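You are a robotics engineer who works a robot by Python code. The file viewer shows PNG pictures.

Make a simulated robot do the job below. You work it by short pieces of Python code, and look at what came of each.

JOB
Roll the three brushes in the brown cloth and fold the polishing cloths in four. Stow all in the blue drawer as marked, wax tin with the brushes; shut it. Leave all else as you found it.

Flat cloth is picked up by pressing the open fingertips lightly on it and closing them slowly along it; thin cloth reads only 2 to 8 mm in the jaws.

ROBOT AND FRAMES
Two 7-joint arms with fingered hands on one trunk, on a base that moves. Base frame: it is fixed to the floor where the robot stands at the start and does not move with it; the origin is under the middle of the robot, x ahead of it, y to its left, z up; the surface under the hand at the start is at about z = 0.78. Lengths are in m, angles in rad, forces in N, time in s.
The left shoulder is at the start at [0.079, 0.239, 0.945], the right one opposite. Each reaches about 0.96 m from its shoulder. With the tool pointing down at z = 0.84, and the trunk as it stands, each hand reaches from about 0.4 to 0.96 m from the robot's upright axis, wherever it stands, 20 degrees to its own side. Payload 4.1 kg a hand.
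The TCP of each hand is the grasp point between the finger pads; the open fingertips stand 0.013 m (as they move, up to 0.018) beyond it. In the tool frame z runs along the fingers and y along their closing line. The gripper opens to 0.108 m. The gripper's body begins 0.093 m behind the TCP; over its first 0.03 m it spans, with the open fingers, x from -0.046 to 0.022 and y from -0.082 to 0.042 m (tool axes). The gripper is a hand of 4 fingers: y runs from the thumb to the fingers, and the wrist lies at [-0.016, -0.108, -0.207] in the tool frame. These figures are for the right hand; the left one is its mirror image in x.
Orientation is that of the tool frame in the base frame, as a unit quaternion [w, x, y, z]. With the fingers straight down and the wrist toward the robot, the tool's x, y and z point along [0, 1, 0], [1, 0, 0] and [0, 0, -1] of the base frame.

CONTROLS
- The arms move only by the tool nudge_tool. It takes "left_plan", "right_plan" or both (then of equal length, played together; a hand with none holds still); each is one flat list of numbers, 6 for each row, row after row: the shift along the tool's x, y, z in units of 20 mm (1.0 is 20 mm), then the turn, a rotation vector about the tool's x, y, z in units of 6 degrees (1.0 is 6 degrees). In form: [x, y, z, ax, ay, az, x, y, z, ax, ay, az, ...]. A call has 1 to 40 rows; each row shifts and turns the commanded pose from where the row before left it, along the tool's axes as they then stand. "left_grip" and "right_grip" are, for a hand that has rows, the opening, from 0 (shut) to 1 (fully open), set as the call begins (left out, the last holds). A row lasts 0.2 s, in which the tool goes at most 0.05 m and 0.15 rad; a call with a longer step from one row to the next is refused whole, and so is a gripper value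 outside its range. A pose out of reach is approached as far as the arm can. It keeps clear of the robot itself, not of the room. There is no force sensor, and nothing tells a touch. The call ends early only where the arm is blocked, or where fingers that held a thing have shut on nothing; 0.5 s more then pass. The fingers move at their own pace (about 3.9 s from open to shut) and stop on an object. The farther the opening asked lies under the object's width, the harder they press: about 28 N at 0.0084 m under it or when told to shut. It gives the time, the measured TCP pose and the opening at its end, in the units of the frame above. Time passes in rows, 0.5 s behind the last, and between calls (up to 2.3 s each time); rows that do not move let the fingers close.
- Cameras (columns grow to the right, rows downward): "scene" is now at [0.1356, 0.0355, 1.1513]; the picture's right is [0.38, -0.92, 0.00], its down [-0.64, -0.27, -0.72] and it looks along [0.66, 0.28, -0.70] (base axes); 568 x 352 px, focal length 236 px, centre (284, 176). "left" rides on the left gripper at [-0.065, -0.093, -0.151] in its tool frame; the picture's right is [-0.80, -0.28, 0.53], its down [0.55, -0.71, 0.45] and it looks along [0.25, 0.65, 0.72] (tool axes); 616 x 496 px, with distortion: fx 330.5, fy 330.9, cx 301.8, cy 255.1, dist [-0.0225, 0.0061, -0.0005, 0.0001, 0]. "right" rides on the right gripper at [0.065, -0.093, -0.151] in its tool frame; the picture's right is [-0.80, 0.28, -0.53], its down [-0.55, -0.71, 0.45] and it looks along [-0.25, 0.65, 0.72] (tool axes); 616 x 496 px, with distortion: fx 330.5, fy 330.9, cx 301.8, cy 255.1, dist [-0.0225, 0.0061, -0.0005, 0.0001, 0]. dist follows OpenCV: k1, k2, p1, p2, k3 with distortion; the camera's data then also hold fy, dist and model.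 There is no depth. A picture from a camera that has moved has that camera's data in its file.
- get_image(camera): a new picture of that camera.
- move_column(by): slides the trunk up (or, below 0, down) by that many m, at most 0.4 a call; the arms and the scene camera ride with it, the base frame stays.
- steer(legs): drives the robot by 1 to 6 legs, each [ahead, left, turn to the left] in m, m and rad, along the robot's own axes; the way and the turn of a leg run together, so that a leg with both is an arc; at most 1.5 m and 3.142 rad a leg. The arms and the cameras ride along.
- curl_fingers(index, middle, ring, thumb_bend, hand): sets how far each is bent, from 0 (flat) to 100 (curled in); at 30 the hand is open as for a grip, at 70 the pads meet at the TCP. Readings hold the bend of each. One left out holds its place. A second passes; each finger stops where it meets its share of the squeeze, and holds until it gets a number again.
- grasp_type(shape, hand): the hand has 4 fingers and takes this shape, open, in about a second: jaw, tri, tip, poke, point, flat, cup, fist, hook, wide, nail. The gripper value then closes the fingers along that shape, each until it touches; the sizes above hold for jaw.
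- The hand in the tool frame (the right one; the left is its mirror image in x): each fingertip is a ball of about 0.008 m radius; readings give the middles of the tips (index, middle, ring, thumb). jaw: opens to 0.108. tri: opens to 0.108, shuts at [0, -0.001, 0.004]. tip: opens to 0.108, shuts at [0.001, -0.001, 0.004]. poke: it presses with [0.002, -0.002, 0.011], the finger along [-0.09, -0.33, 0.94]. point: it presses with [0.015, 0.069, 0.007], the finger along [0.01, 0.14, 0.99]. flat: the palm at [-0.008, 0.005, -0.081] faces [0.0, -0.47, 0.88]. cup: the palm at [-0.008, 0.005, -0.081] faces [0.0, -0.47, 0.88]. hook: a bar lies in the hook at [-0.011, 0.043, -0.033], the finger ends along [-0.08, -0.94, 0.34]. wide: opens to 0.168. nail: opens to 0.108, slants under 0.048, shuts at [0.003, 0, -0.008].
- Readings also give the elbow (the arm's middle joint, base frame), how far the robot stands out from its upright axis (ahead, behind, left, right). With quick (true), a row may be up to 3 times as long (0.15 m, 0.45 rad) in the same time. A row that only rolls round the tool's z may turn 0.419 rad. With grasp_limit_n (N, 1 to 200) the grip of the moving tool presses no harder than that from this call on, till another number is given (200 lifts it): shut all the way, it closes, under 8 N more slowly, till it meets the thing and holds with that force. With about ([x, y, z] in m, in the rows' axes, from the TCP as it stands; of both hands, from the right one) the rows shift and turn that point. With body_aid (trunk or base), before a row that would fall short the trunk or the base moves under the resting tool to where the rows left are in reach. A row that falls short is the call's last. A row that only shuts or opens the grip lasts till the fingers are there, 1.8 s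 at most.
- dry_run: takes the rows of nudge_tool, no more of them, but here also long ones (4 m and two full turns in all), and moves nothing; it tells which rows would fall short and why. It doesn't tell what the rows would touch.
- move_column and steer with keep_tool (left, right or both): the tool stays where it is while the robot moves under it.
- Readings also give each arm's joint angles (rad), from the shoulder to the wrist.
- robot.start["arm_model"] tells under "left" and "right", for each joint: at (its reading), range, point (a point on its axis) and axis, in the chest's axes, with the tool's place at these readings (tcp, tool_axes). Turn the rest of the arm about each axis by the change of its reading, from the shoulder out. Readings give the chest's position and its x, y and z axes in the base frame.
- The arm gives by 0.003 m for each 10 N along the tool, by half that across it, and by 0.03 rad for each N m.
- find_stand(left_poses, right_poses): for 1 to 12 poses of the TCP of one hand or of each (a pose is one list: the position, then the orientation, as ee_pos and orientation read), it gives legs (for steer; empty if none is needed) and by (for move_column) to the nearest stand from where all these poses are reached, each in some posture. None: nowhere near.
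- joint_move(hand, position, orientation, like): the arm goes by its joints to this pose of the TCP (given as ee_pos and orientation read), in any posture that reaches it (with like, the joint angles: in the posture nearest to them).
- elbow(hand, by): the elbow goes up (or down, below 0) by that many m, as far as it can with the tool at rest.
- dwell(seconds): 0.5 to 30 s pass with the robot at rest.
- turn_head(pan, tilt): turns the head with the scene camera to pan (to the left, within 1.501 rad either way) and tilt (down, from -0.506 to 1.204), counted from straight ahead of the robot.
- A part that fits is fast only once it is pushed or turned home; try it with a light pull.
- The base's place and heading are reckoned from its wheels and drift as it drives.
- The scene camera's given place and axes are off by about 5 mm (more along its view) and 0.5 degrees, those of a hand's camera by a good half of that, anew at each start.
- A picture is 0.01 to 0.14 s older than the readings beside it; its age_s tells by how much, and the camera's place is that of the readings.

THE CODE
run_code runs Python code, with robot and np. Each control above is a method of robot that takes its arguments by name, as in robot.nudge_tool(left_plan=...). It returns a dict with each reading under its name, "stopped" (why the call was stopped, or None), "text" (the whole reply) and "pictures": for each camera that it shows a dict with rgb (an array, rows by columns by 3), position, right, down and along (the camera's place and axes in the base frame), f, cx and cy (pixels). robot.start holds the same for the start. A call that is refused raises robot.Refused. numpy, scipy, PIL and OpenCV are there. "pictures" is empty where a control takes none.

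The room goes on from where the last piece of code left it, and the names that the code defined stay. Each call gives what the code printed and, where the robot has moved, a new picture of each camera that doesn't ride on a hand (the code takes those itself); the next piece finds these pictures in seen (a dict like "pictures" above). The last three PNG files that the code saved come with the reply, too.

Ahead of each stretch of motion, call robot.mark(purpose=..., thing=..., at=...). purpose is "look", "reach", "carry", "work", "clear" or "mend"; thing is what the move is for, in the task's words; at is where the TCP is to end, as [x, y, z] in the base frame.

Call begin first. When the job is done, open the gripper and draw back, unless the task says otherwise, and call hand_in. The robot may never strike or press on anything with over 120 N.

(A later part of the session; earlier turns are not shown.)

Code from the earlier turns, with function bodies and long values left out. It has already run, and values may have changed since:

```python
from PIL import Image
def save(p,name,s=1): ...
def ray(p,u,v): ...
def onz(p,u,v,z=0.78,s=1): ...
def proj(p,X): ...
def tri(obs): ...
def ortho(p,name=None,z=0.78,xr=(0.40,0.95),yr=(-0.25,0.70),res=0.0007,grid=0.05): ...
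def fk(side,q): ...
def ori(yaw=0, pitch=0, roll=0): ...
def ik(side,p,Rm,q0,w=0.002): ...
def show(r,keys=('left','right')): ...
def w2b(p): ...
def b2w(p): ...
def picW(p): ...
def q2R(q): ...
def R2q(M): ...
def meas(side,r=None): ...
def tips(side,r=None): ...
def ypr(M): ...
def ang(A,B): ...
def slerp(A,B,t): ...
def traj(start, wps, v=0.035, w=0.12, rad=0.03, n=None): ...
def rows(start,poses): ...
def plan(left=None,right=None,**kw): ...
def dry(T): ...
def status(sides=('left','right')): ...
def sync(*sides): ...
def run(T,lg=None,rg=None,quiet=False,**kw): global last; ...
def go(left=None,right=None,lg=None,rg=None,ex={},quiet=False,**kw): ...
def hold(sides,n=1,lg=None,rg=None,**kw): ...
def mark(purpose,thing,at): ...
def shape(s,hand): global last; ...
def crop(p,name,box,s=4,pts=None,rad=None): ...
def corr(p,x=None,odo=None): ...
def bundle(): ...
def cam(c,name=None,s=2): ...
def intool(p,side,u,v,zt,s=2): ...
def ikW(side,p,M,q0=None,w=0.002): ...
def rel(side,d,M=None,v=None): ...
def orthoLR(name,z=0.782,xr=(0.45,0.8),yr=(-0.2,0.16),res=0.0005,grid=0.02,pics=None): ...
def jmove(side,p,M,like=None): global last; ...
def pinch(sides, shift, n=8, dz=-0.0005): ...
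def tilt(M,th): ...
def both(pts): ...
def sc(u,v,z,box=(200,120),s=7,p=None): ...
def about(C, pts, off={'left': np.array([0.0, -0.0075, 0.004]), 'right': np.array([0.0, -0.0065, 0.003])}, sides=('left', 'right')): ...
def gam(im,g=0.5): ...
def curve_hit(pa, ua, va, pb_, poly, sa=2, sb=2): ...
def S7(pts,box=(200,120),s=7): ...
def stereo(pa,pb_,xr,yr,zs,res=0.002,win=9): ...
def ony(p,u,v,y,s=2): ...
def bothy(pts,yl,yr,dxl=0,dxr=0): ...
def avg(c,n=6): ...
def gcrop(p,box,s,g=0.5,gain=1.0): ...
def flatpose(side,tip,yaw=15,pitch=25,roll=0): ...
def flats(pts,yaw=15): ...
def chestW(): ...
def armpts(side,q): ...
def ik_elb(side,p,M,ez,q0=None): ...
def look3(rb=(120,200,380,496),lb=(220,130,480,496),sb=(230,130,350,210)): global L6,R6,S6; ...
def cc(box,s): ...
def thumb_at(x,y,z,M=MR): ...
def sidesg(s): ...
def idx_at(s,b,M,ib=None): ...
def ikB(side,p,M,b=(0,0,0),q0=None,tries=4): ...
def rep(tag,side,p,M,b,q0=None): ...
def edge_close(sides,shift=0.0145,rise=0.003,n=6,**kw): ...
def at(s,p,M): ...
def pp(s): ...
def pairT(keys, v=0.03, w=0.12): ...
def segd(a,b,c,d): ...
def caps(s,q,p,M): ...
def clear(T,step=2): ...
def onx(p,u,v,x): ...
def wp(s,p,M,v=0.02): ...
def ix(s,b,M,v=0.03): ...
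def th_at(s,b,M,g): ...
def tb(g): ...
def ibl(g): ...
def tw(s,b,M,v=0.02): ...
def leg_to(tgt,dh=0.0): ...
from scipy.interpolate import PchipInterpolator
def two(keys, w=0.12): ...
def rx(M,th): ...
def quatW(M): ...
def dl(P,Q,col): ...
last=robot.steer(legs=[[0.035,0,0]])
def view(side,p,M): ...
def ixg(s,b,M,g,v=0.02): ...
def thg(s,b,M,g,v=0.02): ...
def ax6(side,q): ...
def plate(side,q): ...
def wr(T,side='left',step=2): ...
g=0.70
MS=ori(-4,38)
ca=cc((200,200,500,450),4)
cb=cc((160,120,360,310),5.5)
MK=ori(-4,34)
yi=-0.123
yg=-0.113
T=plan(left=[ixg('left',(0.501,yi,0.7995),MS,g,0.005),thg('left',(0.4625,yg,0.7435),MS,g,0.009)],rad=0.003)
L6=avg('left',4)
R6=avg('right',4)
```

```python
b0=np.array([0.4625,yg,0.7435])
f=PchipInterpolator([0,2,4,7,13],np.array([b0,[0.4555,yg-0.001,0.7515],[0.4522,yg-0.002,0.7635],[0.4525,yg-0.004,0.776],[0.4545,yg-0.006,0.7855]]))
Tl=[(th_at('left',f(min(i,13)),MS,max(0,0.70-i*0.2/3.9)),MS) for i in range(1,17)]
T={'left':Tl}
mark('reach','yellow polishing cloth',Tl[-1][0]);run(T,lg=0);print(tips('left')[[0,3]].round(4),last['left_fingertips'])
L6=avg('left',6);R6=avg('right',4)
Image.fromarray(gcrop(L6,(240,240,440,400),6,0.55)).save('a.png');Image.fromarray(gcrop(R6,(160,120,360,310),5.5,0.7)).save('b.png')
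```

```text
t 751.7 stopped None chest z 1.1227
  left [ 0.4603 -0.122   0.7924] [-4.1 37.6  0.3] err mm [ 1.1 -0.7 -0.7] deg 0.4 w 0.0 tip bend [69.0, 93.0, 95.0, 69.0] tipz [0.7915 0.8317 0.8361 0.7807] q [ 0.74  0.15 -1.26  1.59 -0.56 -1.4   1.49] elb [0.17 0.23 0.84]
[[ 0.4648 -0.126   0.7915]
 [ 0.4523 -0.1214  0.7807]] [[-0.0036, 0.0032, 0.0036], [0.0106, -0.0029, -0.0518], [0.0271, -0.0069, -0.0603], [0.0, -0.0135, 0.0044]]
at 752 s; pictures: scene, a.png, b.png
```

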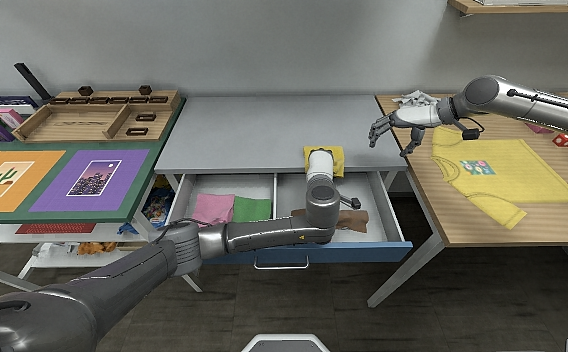

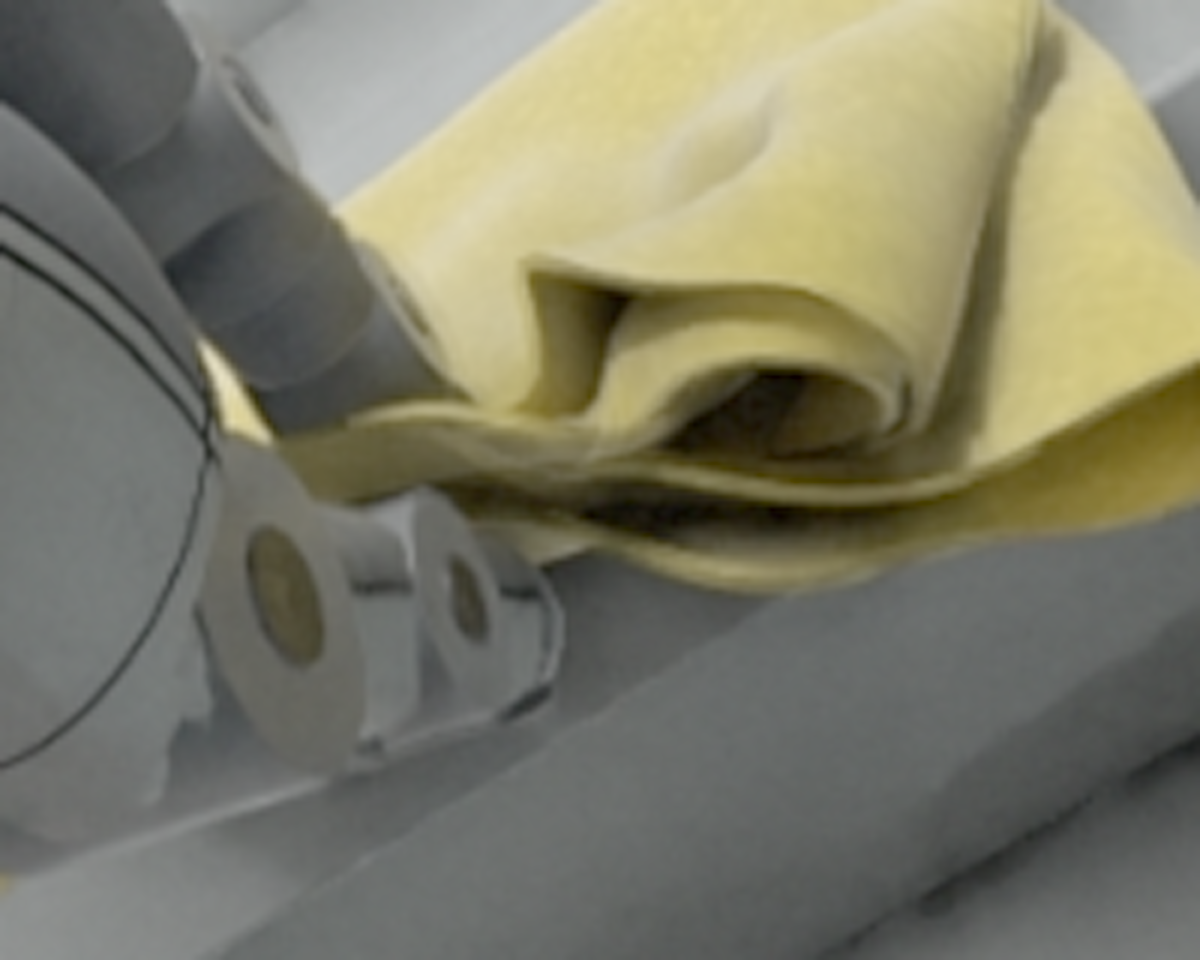

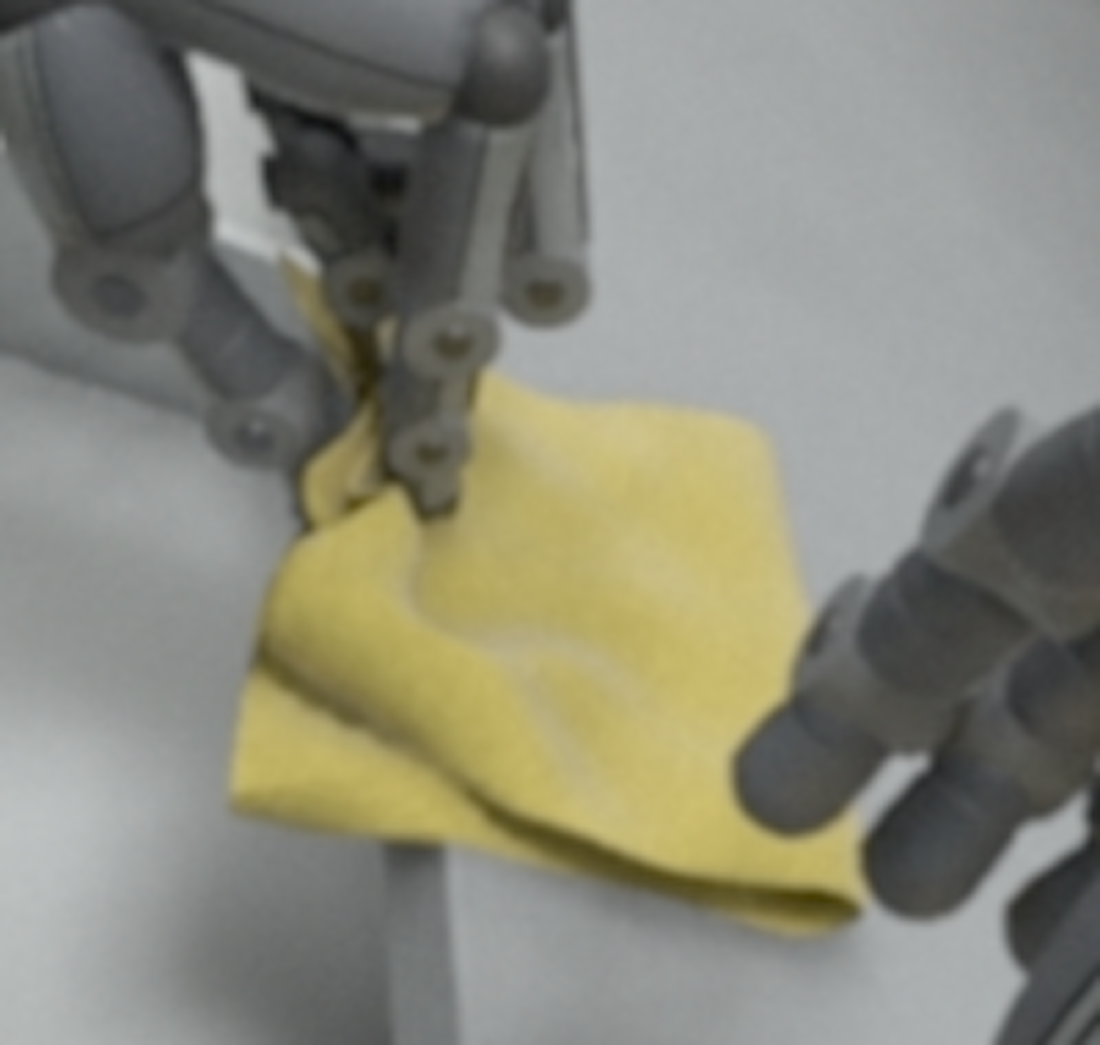

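```python
mark('carry','yellow polishing cloth',at('left',(0.325,0.118,0.686),ori(2,10)))
T=plan(left=[wp('left',(0.455,-0.120,0.824),ori(-4,34),0.008)],rad=0.012);run(T)
L6=avg('left',4);R6=avg('right',4);S6=avg('scene',4)
Image.fromarray(gcrop(L6,(180,220,480,496),3.6,0.55)).save('a.png');Image.fromarray(gcrop(R6,(160,100,360,290),5.5,0.7)).save('b.png');Image.fromarray(gcrop(S6,(170,170,290,250),9,0.7)).save('c.png')
```

```text
t 753.5 stopped None chest z 1.123
  left [ 0.4566 -0.1187  0.8286] [-4.2 33.6  0.1] err mm [ 1.6 -0.2 -0.8] deg 0.4 w 0.0 tip bend [70.0, 100.0, 100.0, 69.0] tipz [0.8279 0.8808 0.8843 0.8175] q [ 0.77  0.16 -1.2   1.7  -0.44 -1.48  1.38] elb [0.18 0.23 0.86]
at 754 s; pictures: scene, a.png, b.png, c.png
```

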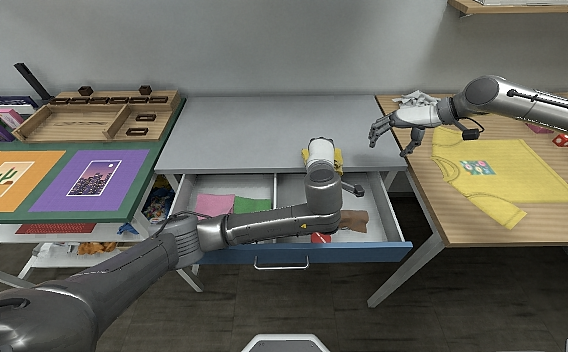

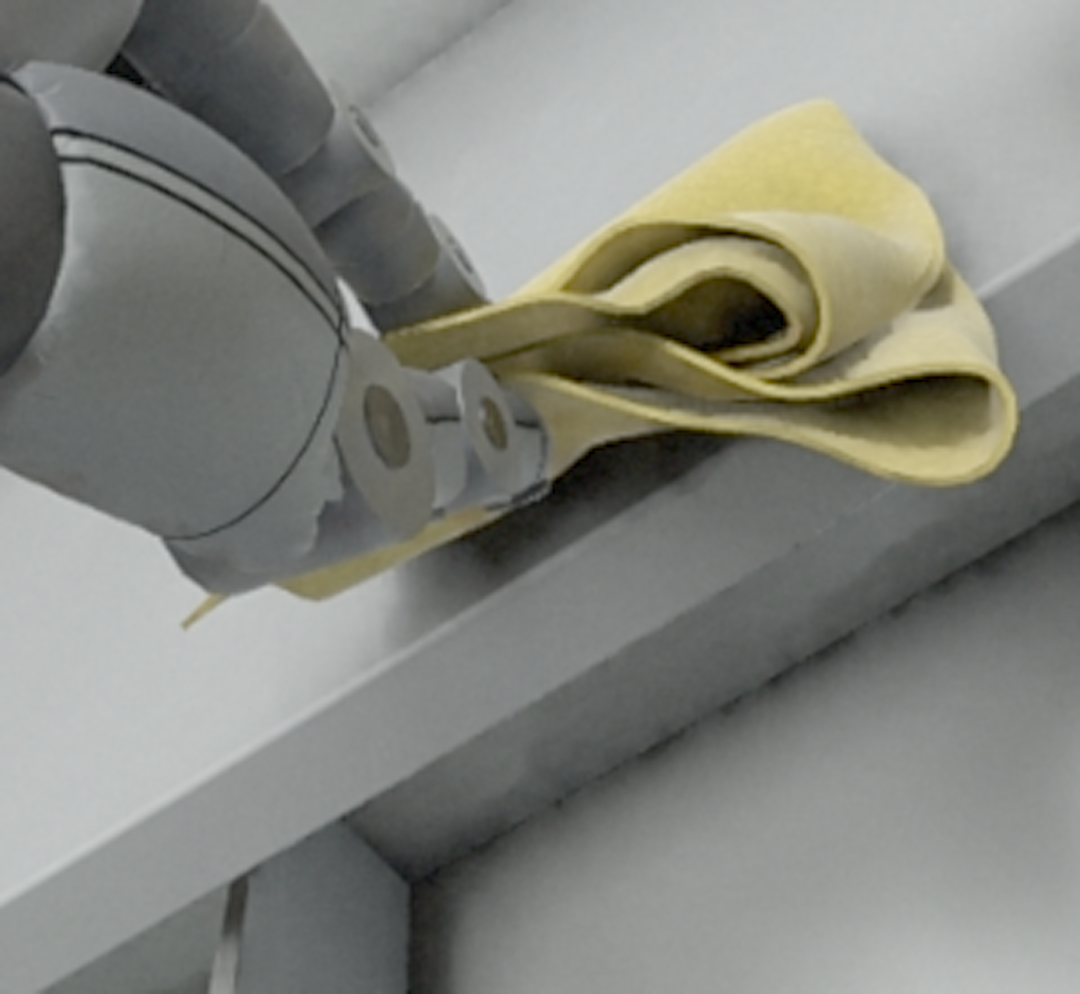

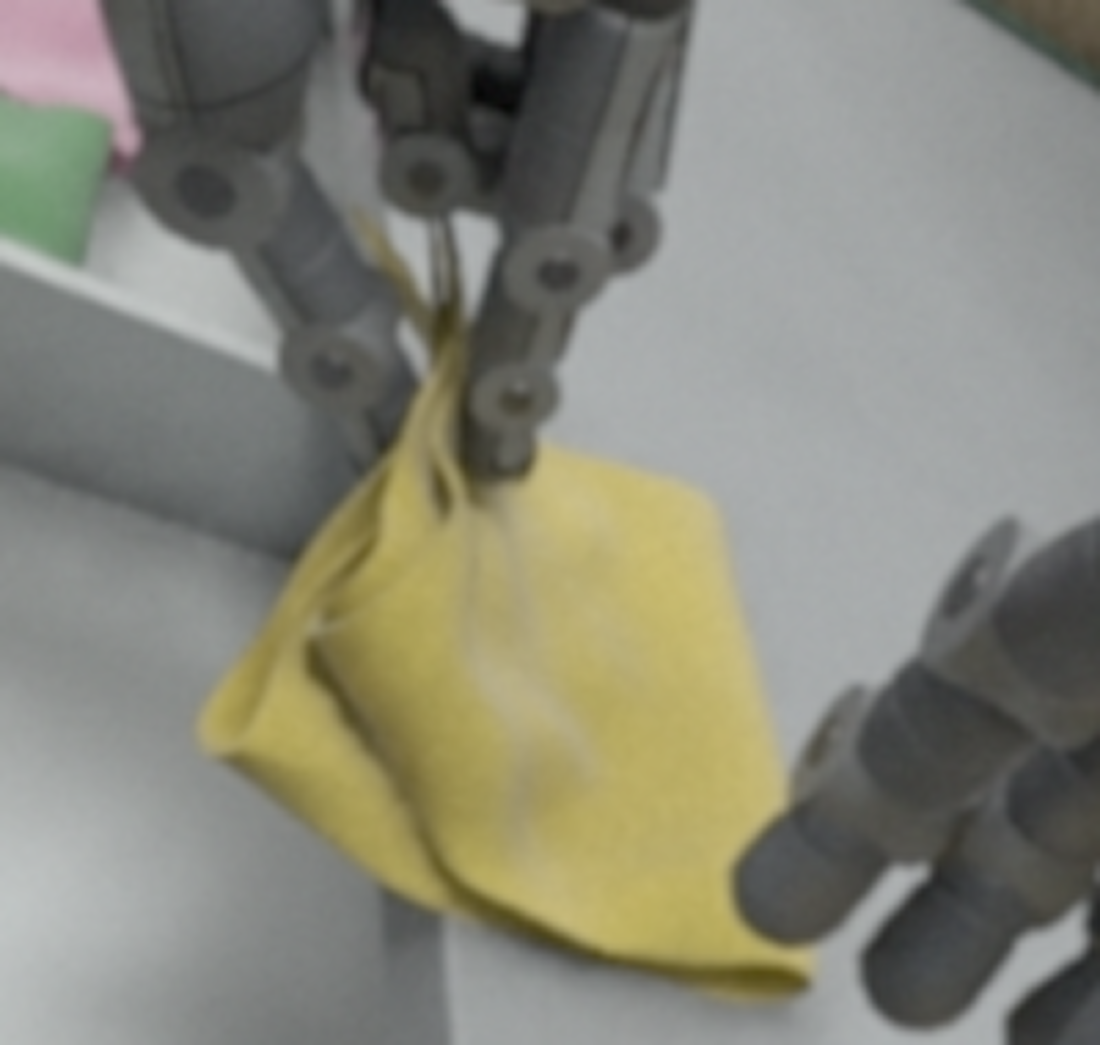

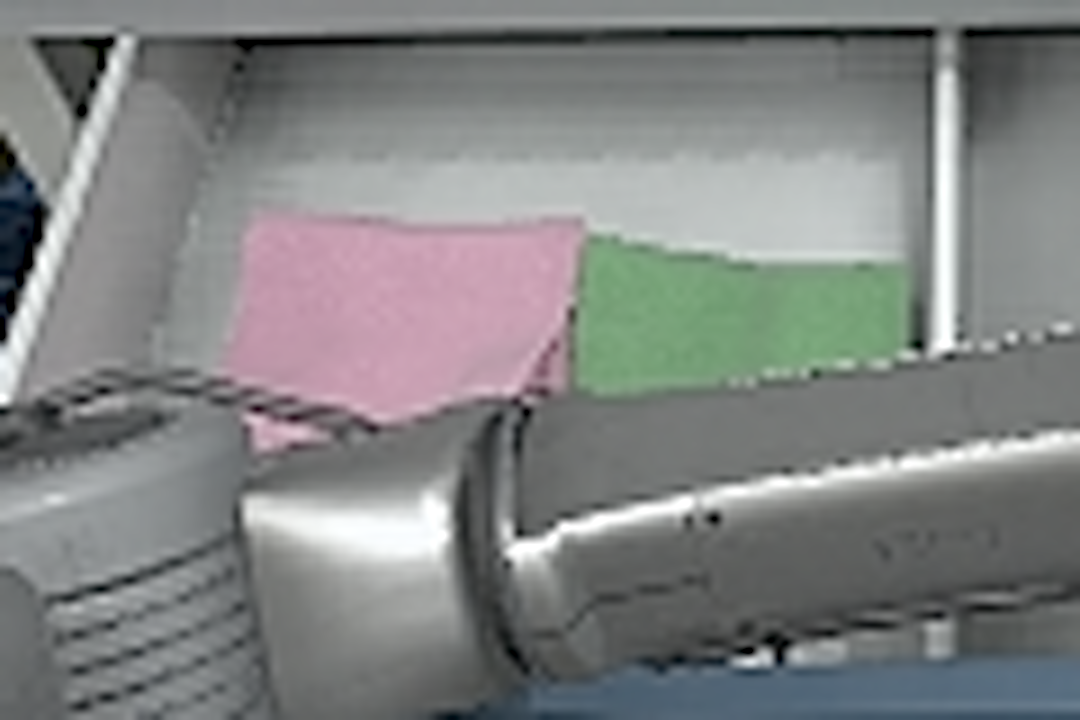

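```python
yl=0.122
W1=[wp('left',(0.449,-0.116,0.862),ori(-4,28),0.012),wp('left',(0.430,-0.085,0.902),ori(-4,23),0.015),wp('left',(0.415,0.085,0.902),ori(-2,21),0.022),wp('left',(0.418,yl,0.865),ori(0,20),0.014),wp('left',(0.422,yl,0.815),ori(2,19),0.012)]
T=plan(left=W1,rad=0.025);wr(T,step=4);run(T)
L6=avg('left',3);L6=avg('left',2);R6=avg('right',2)
Image.fromarray(gcrop(L6,(150,180,500,496),3.2,0.6)).save('a.png');Image.fromarray(gcrop(R6,(80,0,280,180),5.5,0.7)).save('b.png')
```

```text
0 tcp [ 0.453 -0.117  0.841] plate [ 0.247 -0.093  0.855] elb [0.16 0.21 0.83] err 0.0
4 tcp [ 0.44  -0.099  0.888] plate [ 0.236 -0.088  0.927] elb [0.17 0.2  0.85] err 0.0
8 tcp [ 0.426 -0.031  0.907] plate [ 0.224 -0.042  0.964] elb [0.14 0.21 0.82] err 0.0
12 tcp [0.419 0.056 0.907] plate [0.219 0.025 0.975] elb [0.11 0.24 0.8 ] err 0.0
16 tcp [0.419 0.113 0.879] plate [0.222 0.072 0.953] elb [0.08 0.28 0.79] err 0.0
20 tcp [0.422 0.124 0.832] plate [0.228 0.082 0.905] elb [0.05 0.3  0.78] err 0.0
21 tcp [0.423 0.124 0.82 ] plate [0.23  0.083 0.893] elb [0.05 0.3  0.78] err 0.0
t 758.4 stopped None chest z 1.1226
  left [0.4243 0.1228 0.8196] [ 2.  19.   0.3] err mm [ 1.  -0.7 -0.6] deg 0.3 w 0.0 tip bend [70.0, 100.0, 100.0, 69.0] tipz [0.8161 0.8798 0.8846 0.811 ] q [ 0.48  0.55 -0.86  2.18 -0.14 -1.56  1.12] elb [0.1  0.4  0.84]
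at 759 s; pictures: scene, a.png, b.png
```

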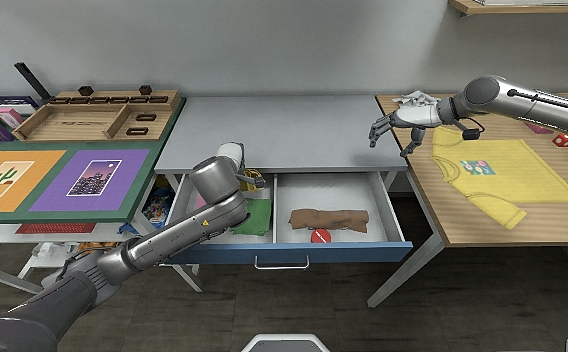

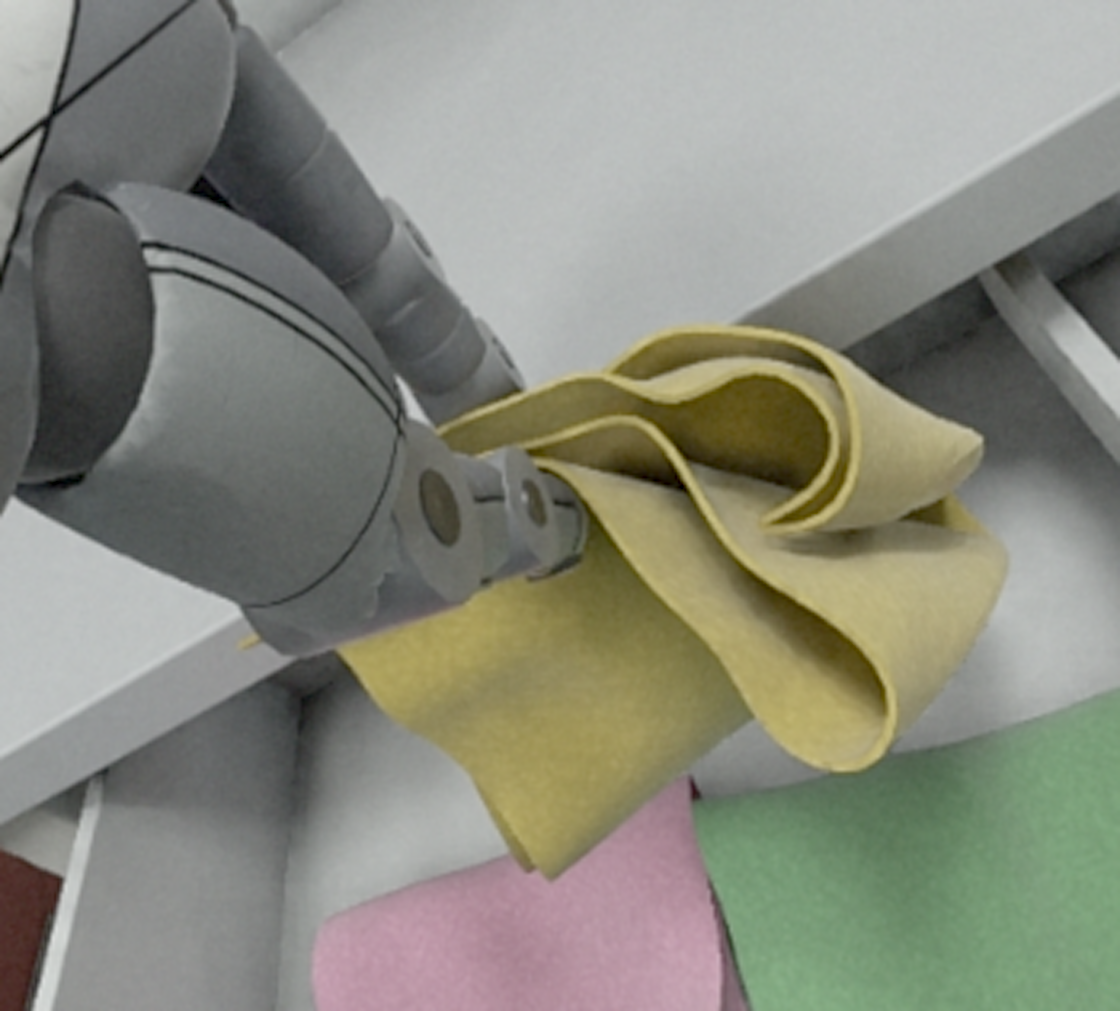

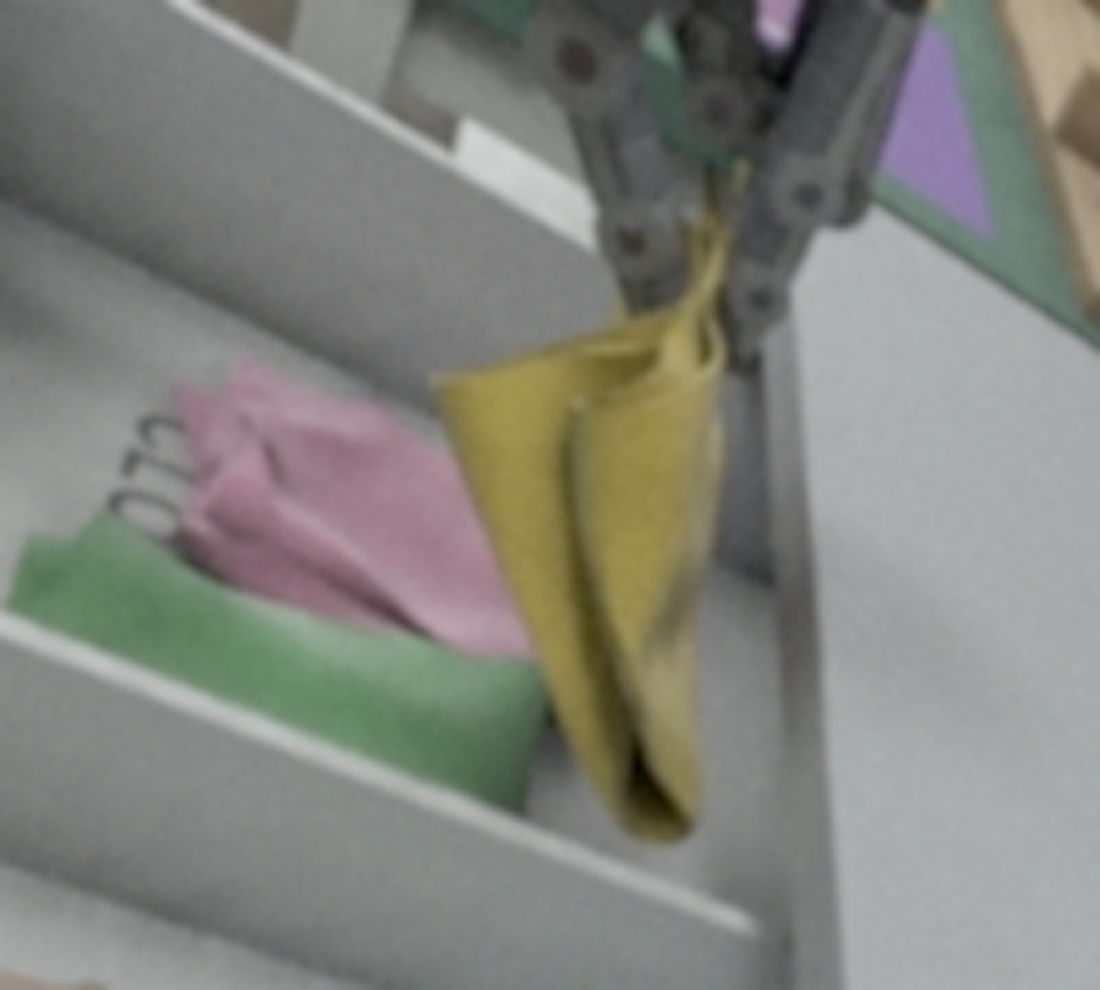

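```python
L6=avg('left',3);R6=avg('right',3);S6=avg('scene',3)
ca=cc((150,180,500,496),3.2);cb=cc((80,0,280,180),5.5)
for n,a,b in [('low loop',(860,765),(437,380)),('hook',(765,525),(578,403)),('bottom right',(1005,555),(655,838)),('kink',(980,440),(640,690))]:
    print(n,tri([(L6,*ca(*a),1),(R6,*cb(*b),1)]))
print('bottom left',[onz(L6,*ca(550,878),z).round(3) for z in (0.69,0.70,0.71)])
print('green back',[onz(L6,*ca(u,v),0.68).round(3) for u,v in [(700,800),(900,752),(1110,692)]],curve_hit(R6,*cb(527,790),L6,[ca(700,800),ca(900,752),ca(1110,692),ca(1250,650)],1,1))
Image.fromarray(gcrop(S6,(190,160,310,250),9,0.7)).save('c.png');Image.fromarray(gcrop(L6,(250,250,616,496),3.2,0.6)).save('a.png')
```

```text
low loop (array([0.3709, 0.0917, 0.7845]), [0.0003, 0.0003])
hook (array([0.4008, 0.0881, 0.7987]), [0.0013, 0.0013])
bottom right (array([0.451 , 0.066 , 0.7039]), [0.0061, 0.0061])
kink (array([0.4335, 0.0551, 0.7542]), [0.0003, 0.0003])
bottom left [array([0.427, 0.203, 0.69 ]), array([0.421, 0.196, 0.7  ]), array([0.416, 0.19 , 0.71 ])]
green back [array([0.435, 0.162, 0.68 ]), array([0.426, 0.109, 0.68 ]), array([0.42 , 0.062, 0.68 ])] (array([0.4294, 0.113 , 0.6746]), np.float64(0.08))
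at 759 s; pictures: c.png, a.png
```

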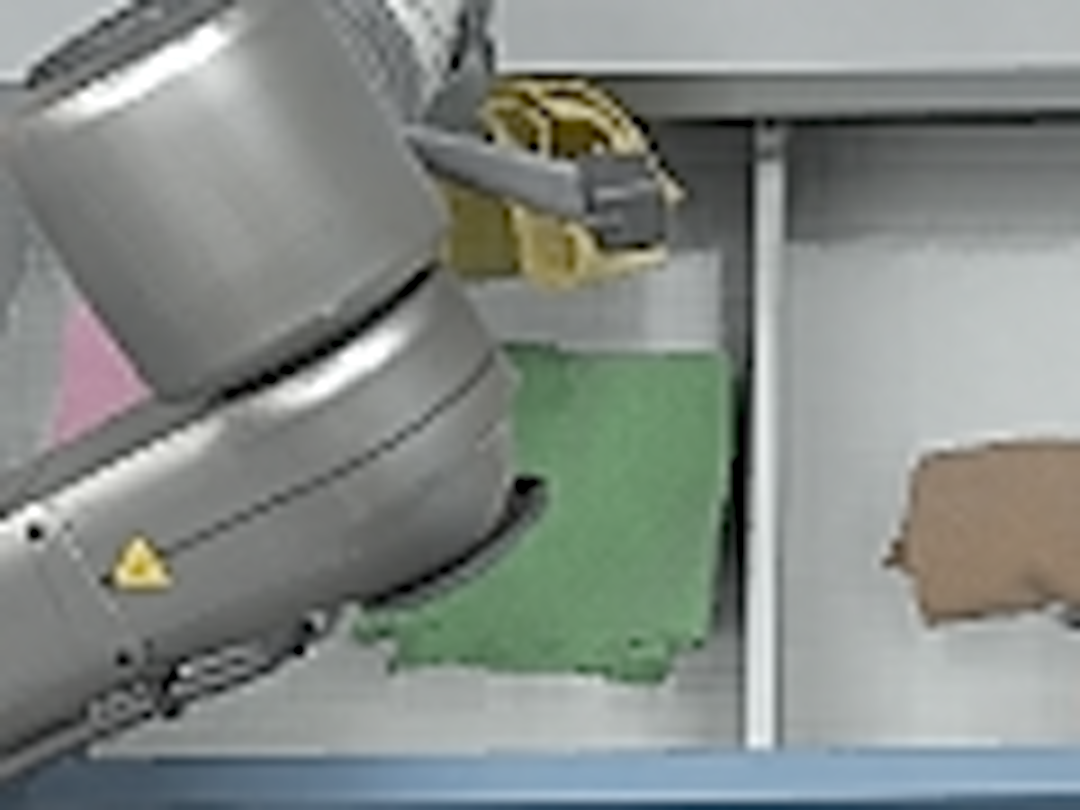

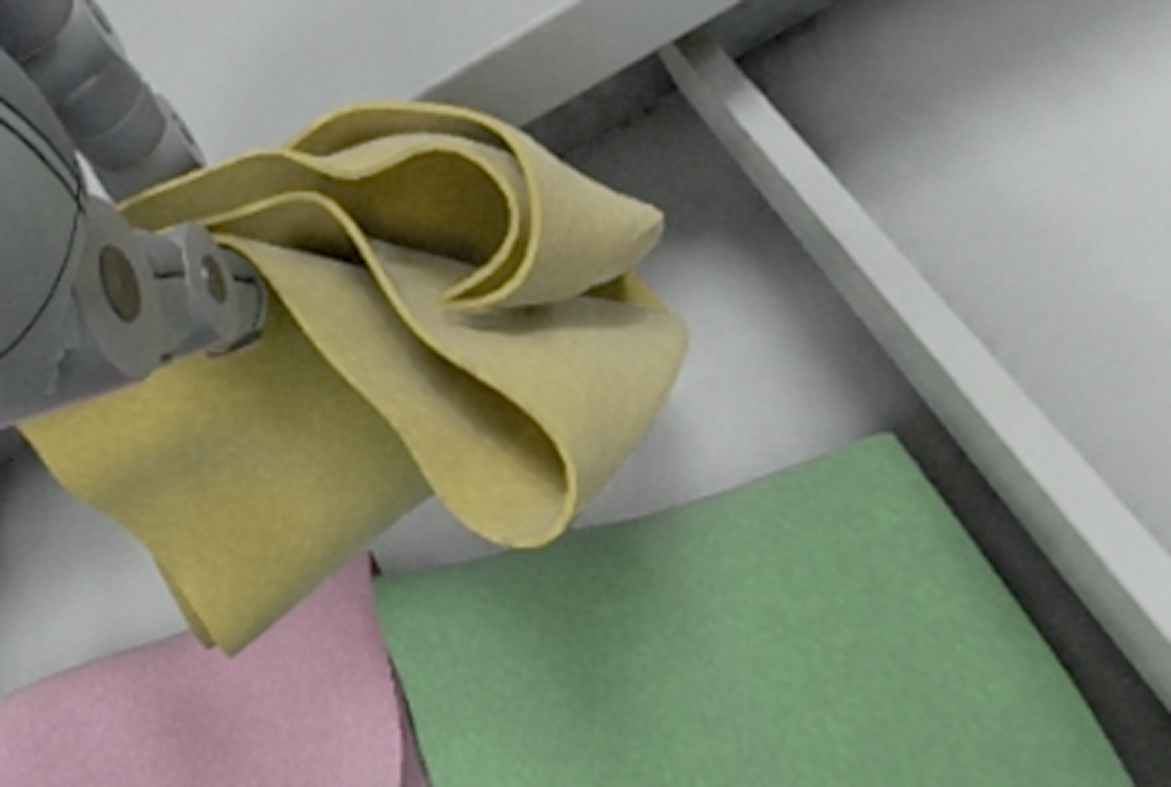

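```python
W2=[wp('left',(0.411,0.116,0.799),ori(-1,18),0.008),wp('left',(0.388,0.115,0.776),ori(0,17),0.010),wp('left',(0.361,0.117,0.750),ori(2,15),0.011),wp('left',(0.340,0.120,0.724),ori(3,13),0.010)]
T=plan(left=W2,rad=0.012);wr(T,step=4);run(T)
L6=avg('left',3);R6=avg('right',3)
Image.fromarray(gcrop(L6,(150,180,500,496),3.2,0.6)).save('a.png');Image.fromarray(gcrop(R6,(60,0,260,180),5.5,0.7)).save('b.png')
```

```text
0 tcp [0.419 0.121 0.814] plate [0.225 0.084 0.888] elb [0.04 0.31 0.78] err 0.0
4 tcp [0.396 0.117 0.788] plate [0.204 0.084 0.866] elb [0.02 0.31 0.77] err 0.0
8 tcp [0.367 0.118 0.759] plate [0.18  0.078 0.843] elb [-0.02  0.3   0.75] err 0.0
12 tcp [0.342 0.122 0.729] plate [0.161 0.078 0.82 ] elb [-0.05  0.3   0.75] err 0.0
t 761.8 stopped None chest z 1.1229
  left [0.3429 0.1215 0.7289] [ 3.2 12.9  0.1] err mm [ 1.1 -0.1 -0.2] deg 0.2 w 0.0 tip bend [70.0, 100.0, 100.0, 69.0] tipz [0.725  0.7913 0.7964 0.7216] q [ 0.28  0.54 -0.97  2.19 -0.28 -1.53  1.18] elb [0.02 0.4  0.8 ]
at 762 s; pictures: scene, a.png, b.png
```

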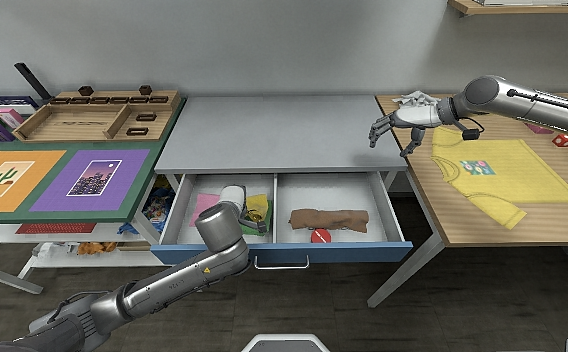

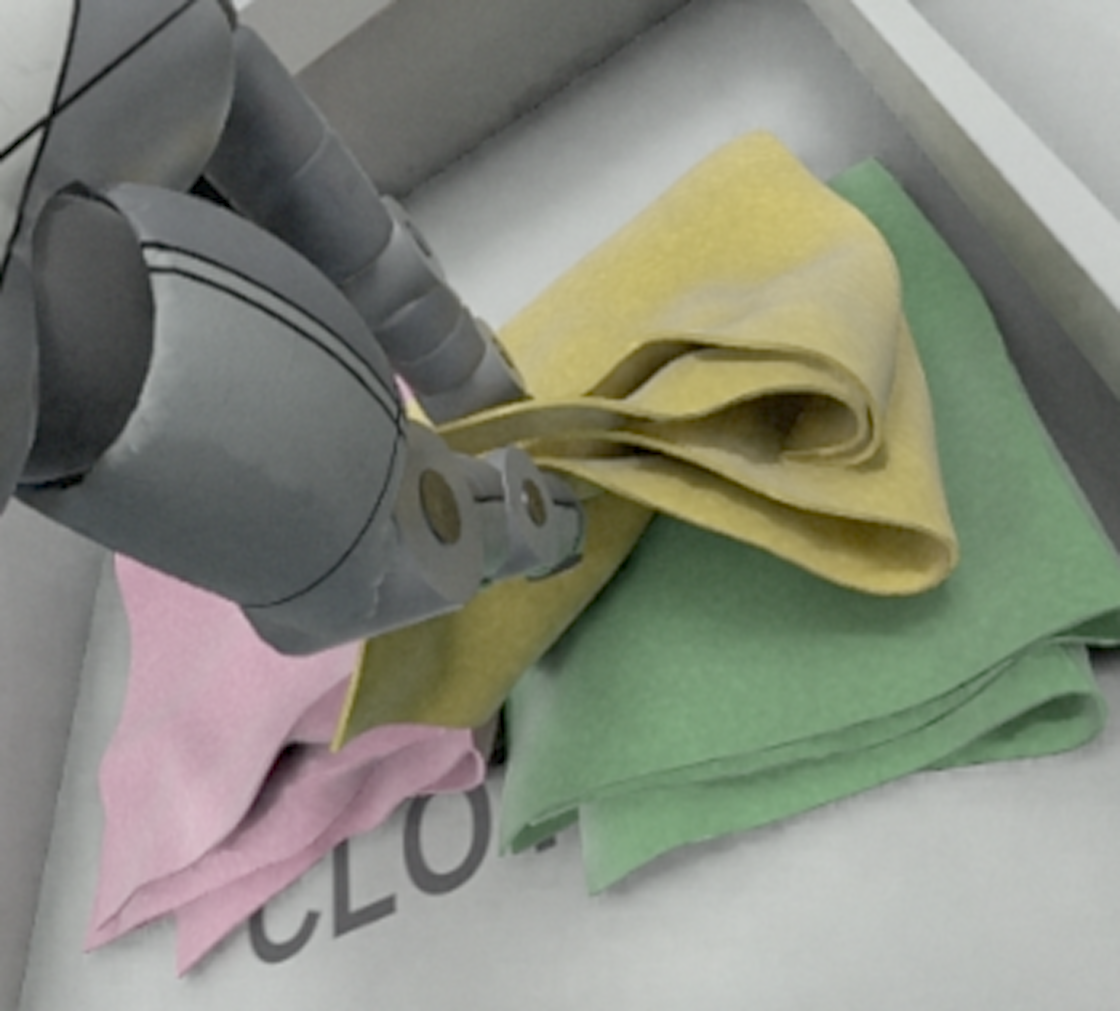

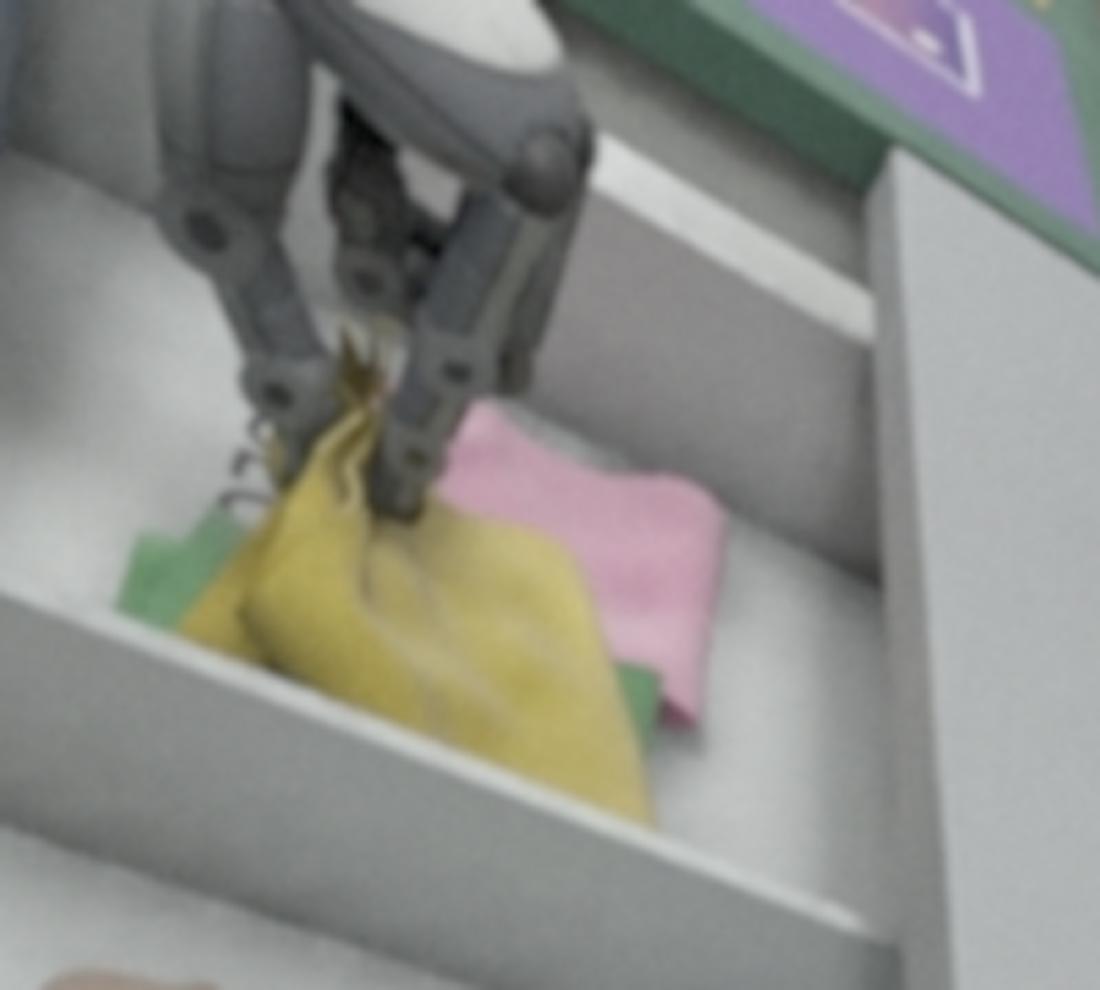

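```python
W3=[wp('left',(0.327,0.119,0.704),ori(2,11),0.008),wp('left',(0.321,0.118,0.686),ori(1,10),0.006)]
T=plan(left=W3,rad=0.01);run(T)
L6=avg('left',3);R6=avg('right',3)
Image.fromarray(gcrop(L6,(150,180,500,496),3.2,0.6)).save('a.png');Image.fromarray(gcrop(R6,(60,0,260,180),5.5,0.7)).save('b.png')
```

```text
t 763.8 stopped None chest z 1.1227
  left [0.3241 0.1193 0.6912] [ 1.3 10.   0. ] err mm [ 0.9 -0.2  0.2] deg 0.3 w 0.0 tip bend [70.0, 100.0, 100.0, 69.0] tipz [0.6871 0.7544 0.7596 0.6845] q [ 0.24  0.56 -1.    2.15 -0.27 -1.46  1.2 ] elb [0.01 0.41 0.8 ]
at 764 s; pictures: scene, a.png, b.png
```

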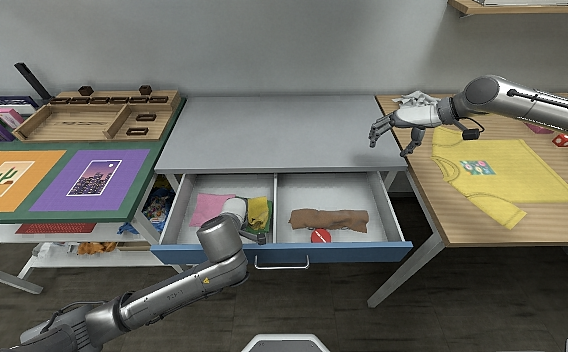

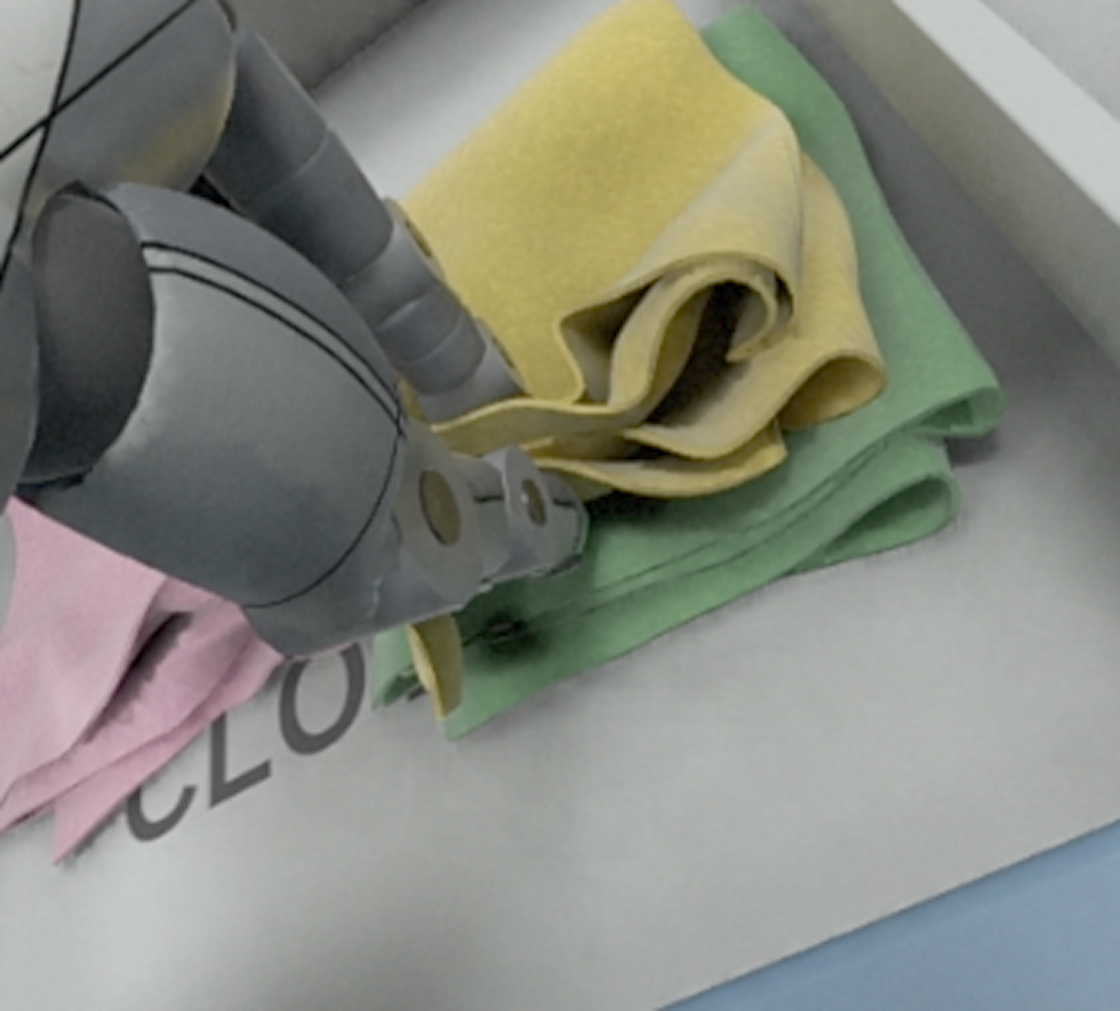

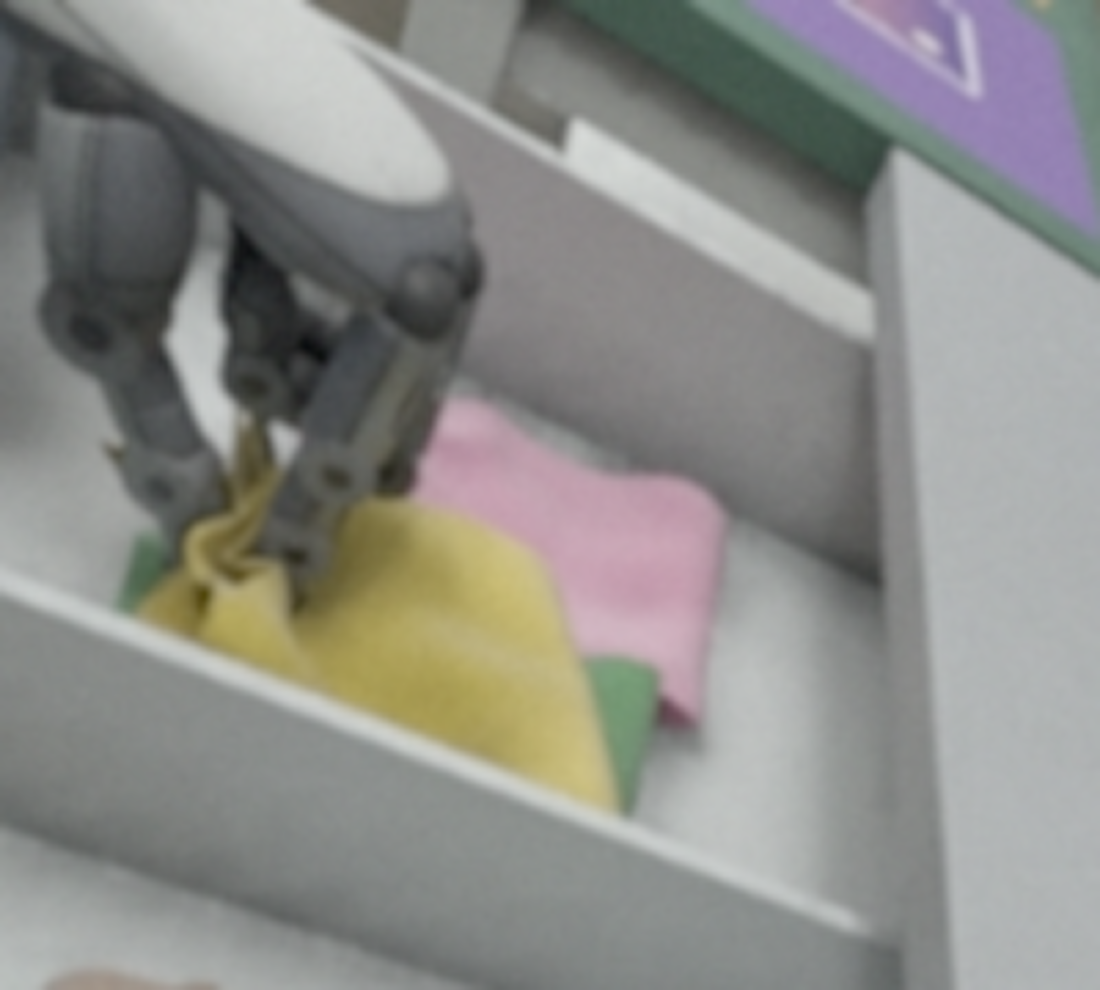

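```python
ca=cc((150,180,500,496),3.2);cb=cc((60,0,260,180),5.5)
print('left flap',tri([(L6,*ca(445,712),1),(R6,*cb(105,445),1)]))
T=plan(left=[wp('left',(0.318,0.133,0.690),ori(1,9),0.004)]);run(T)
L6=avg('left',3);R6=avg('right',3);S6=avg('scene',3)
Image.fromarray(gcrop(L6,(150,180,500,496),3.2,0.6)).save('a.png');Image.fromarray(gcrop(R6,(60,0,260,180),5.5,0.7)).save('b.png')
```

```text
left flap (array([0.2863, 0.1374, 0.692 ]), [0.0004, 0.0004])
t 765.1 stopped None chest z 1.1226
  left [0.3208 0.1344 0.6948] [1.2 8.9 0.2] err mm [ 0.6 -0.2 -0.1] deg 0.3 w 0.0 tip bend [70.0, 100.0, 100.0, 69.0] tipz [0.6907 0.7583 0.7636 0.6884] q [ 0.22  0.59 -0.98  2.19 -0.23 -1.46  1.18] elb [0.   0.42 0.8 ]
at 765 s; pictures: scene, a.png, b.png
```

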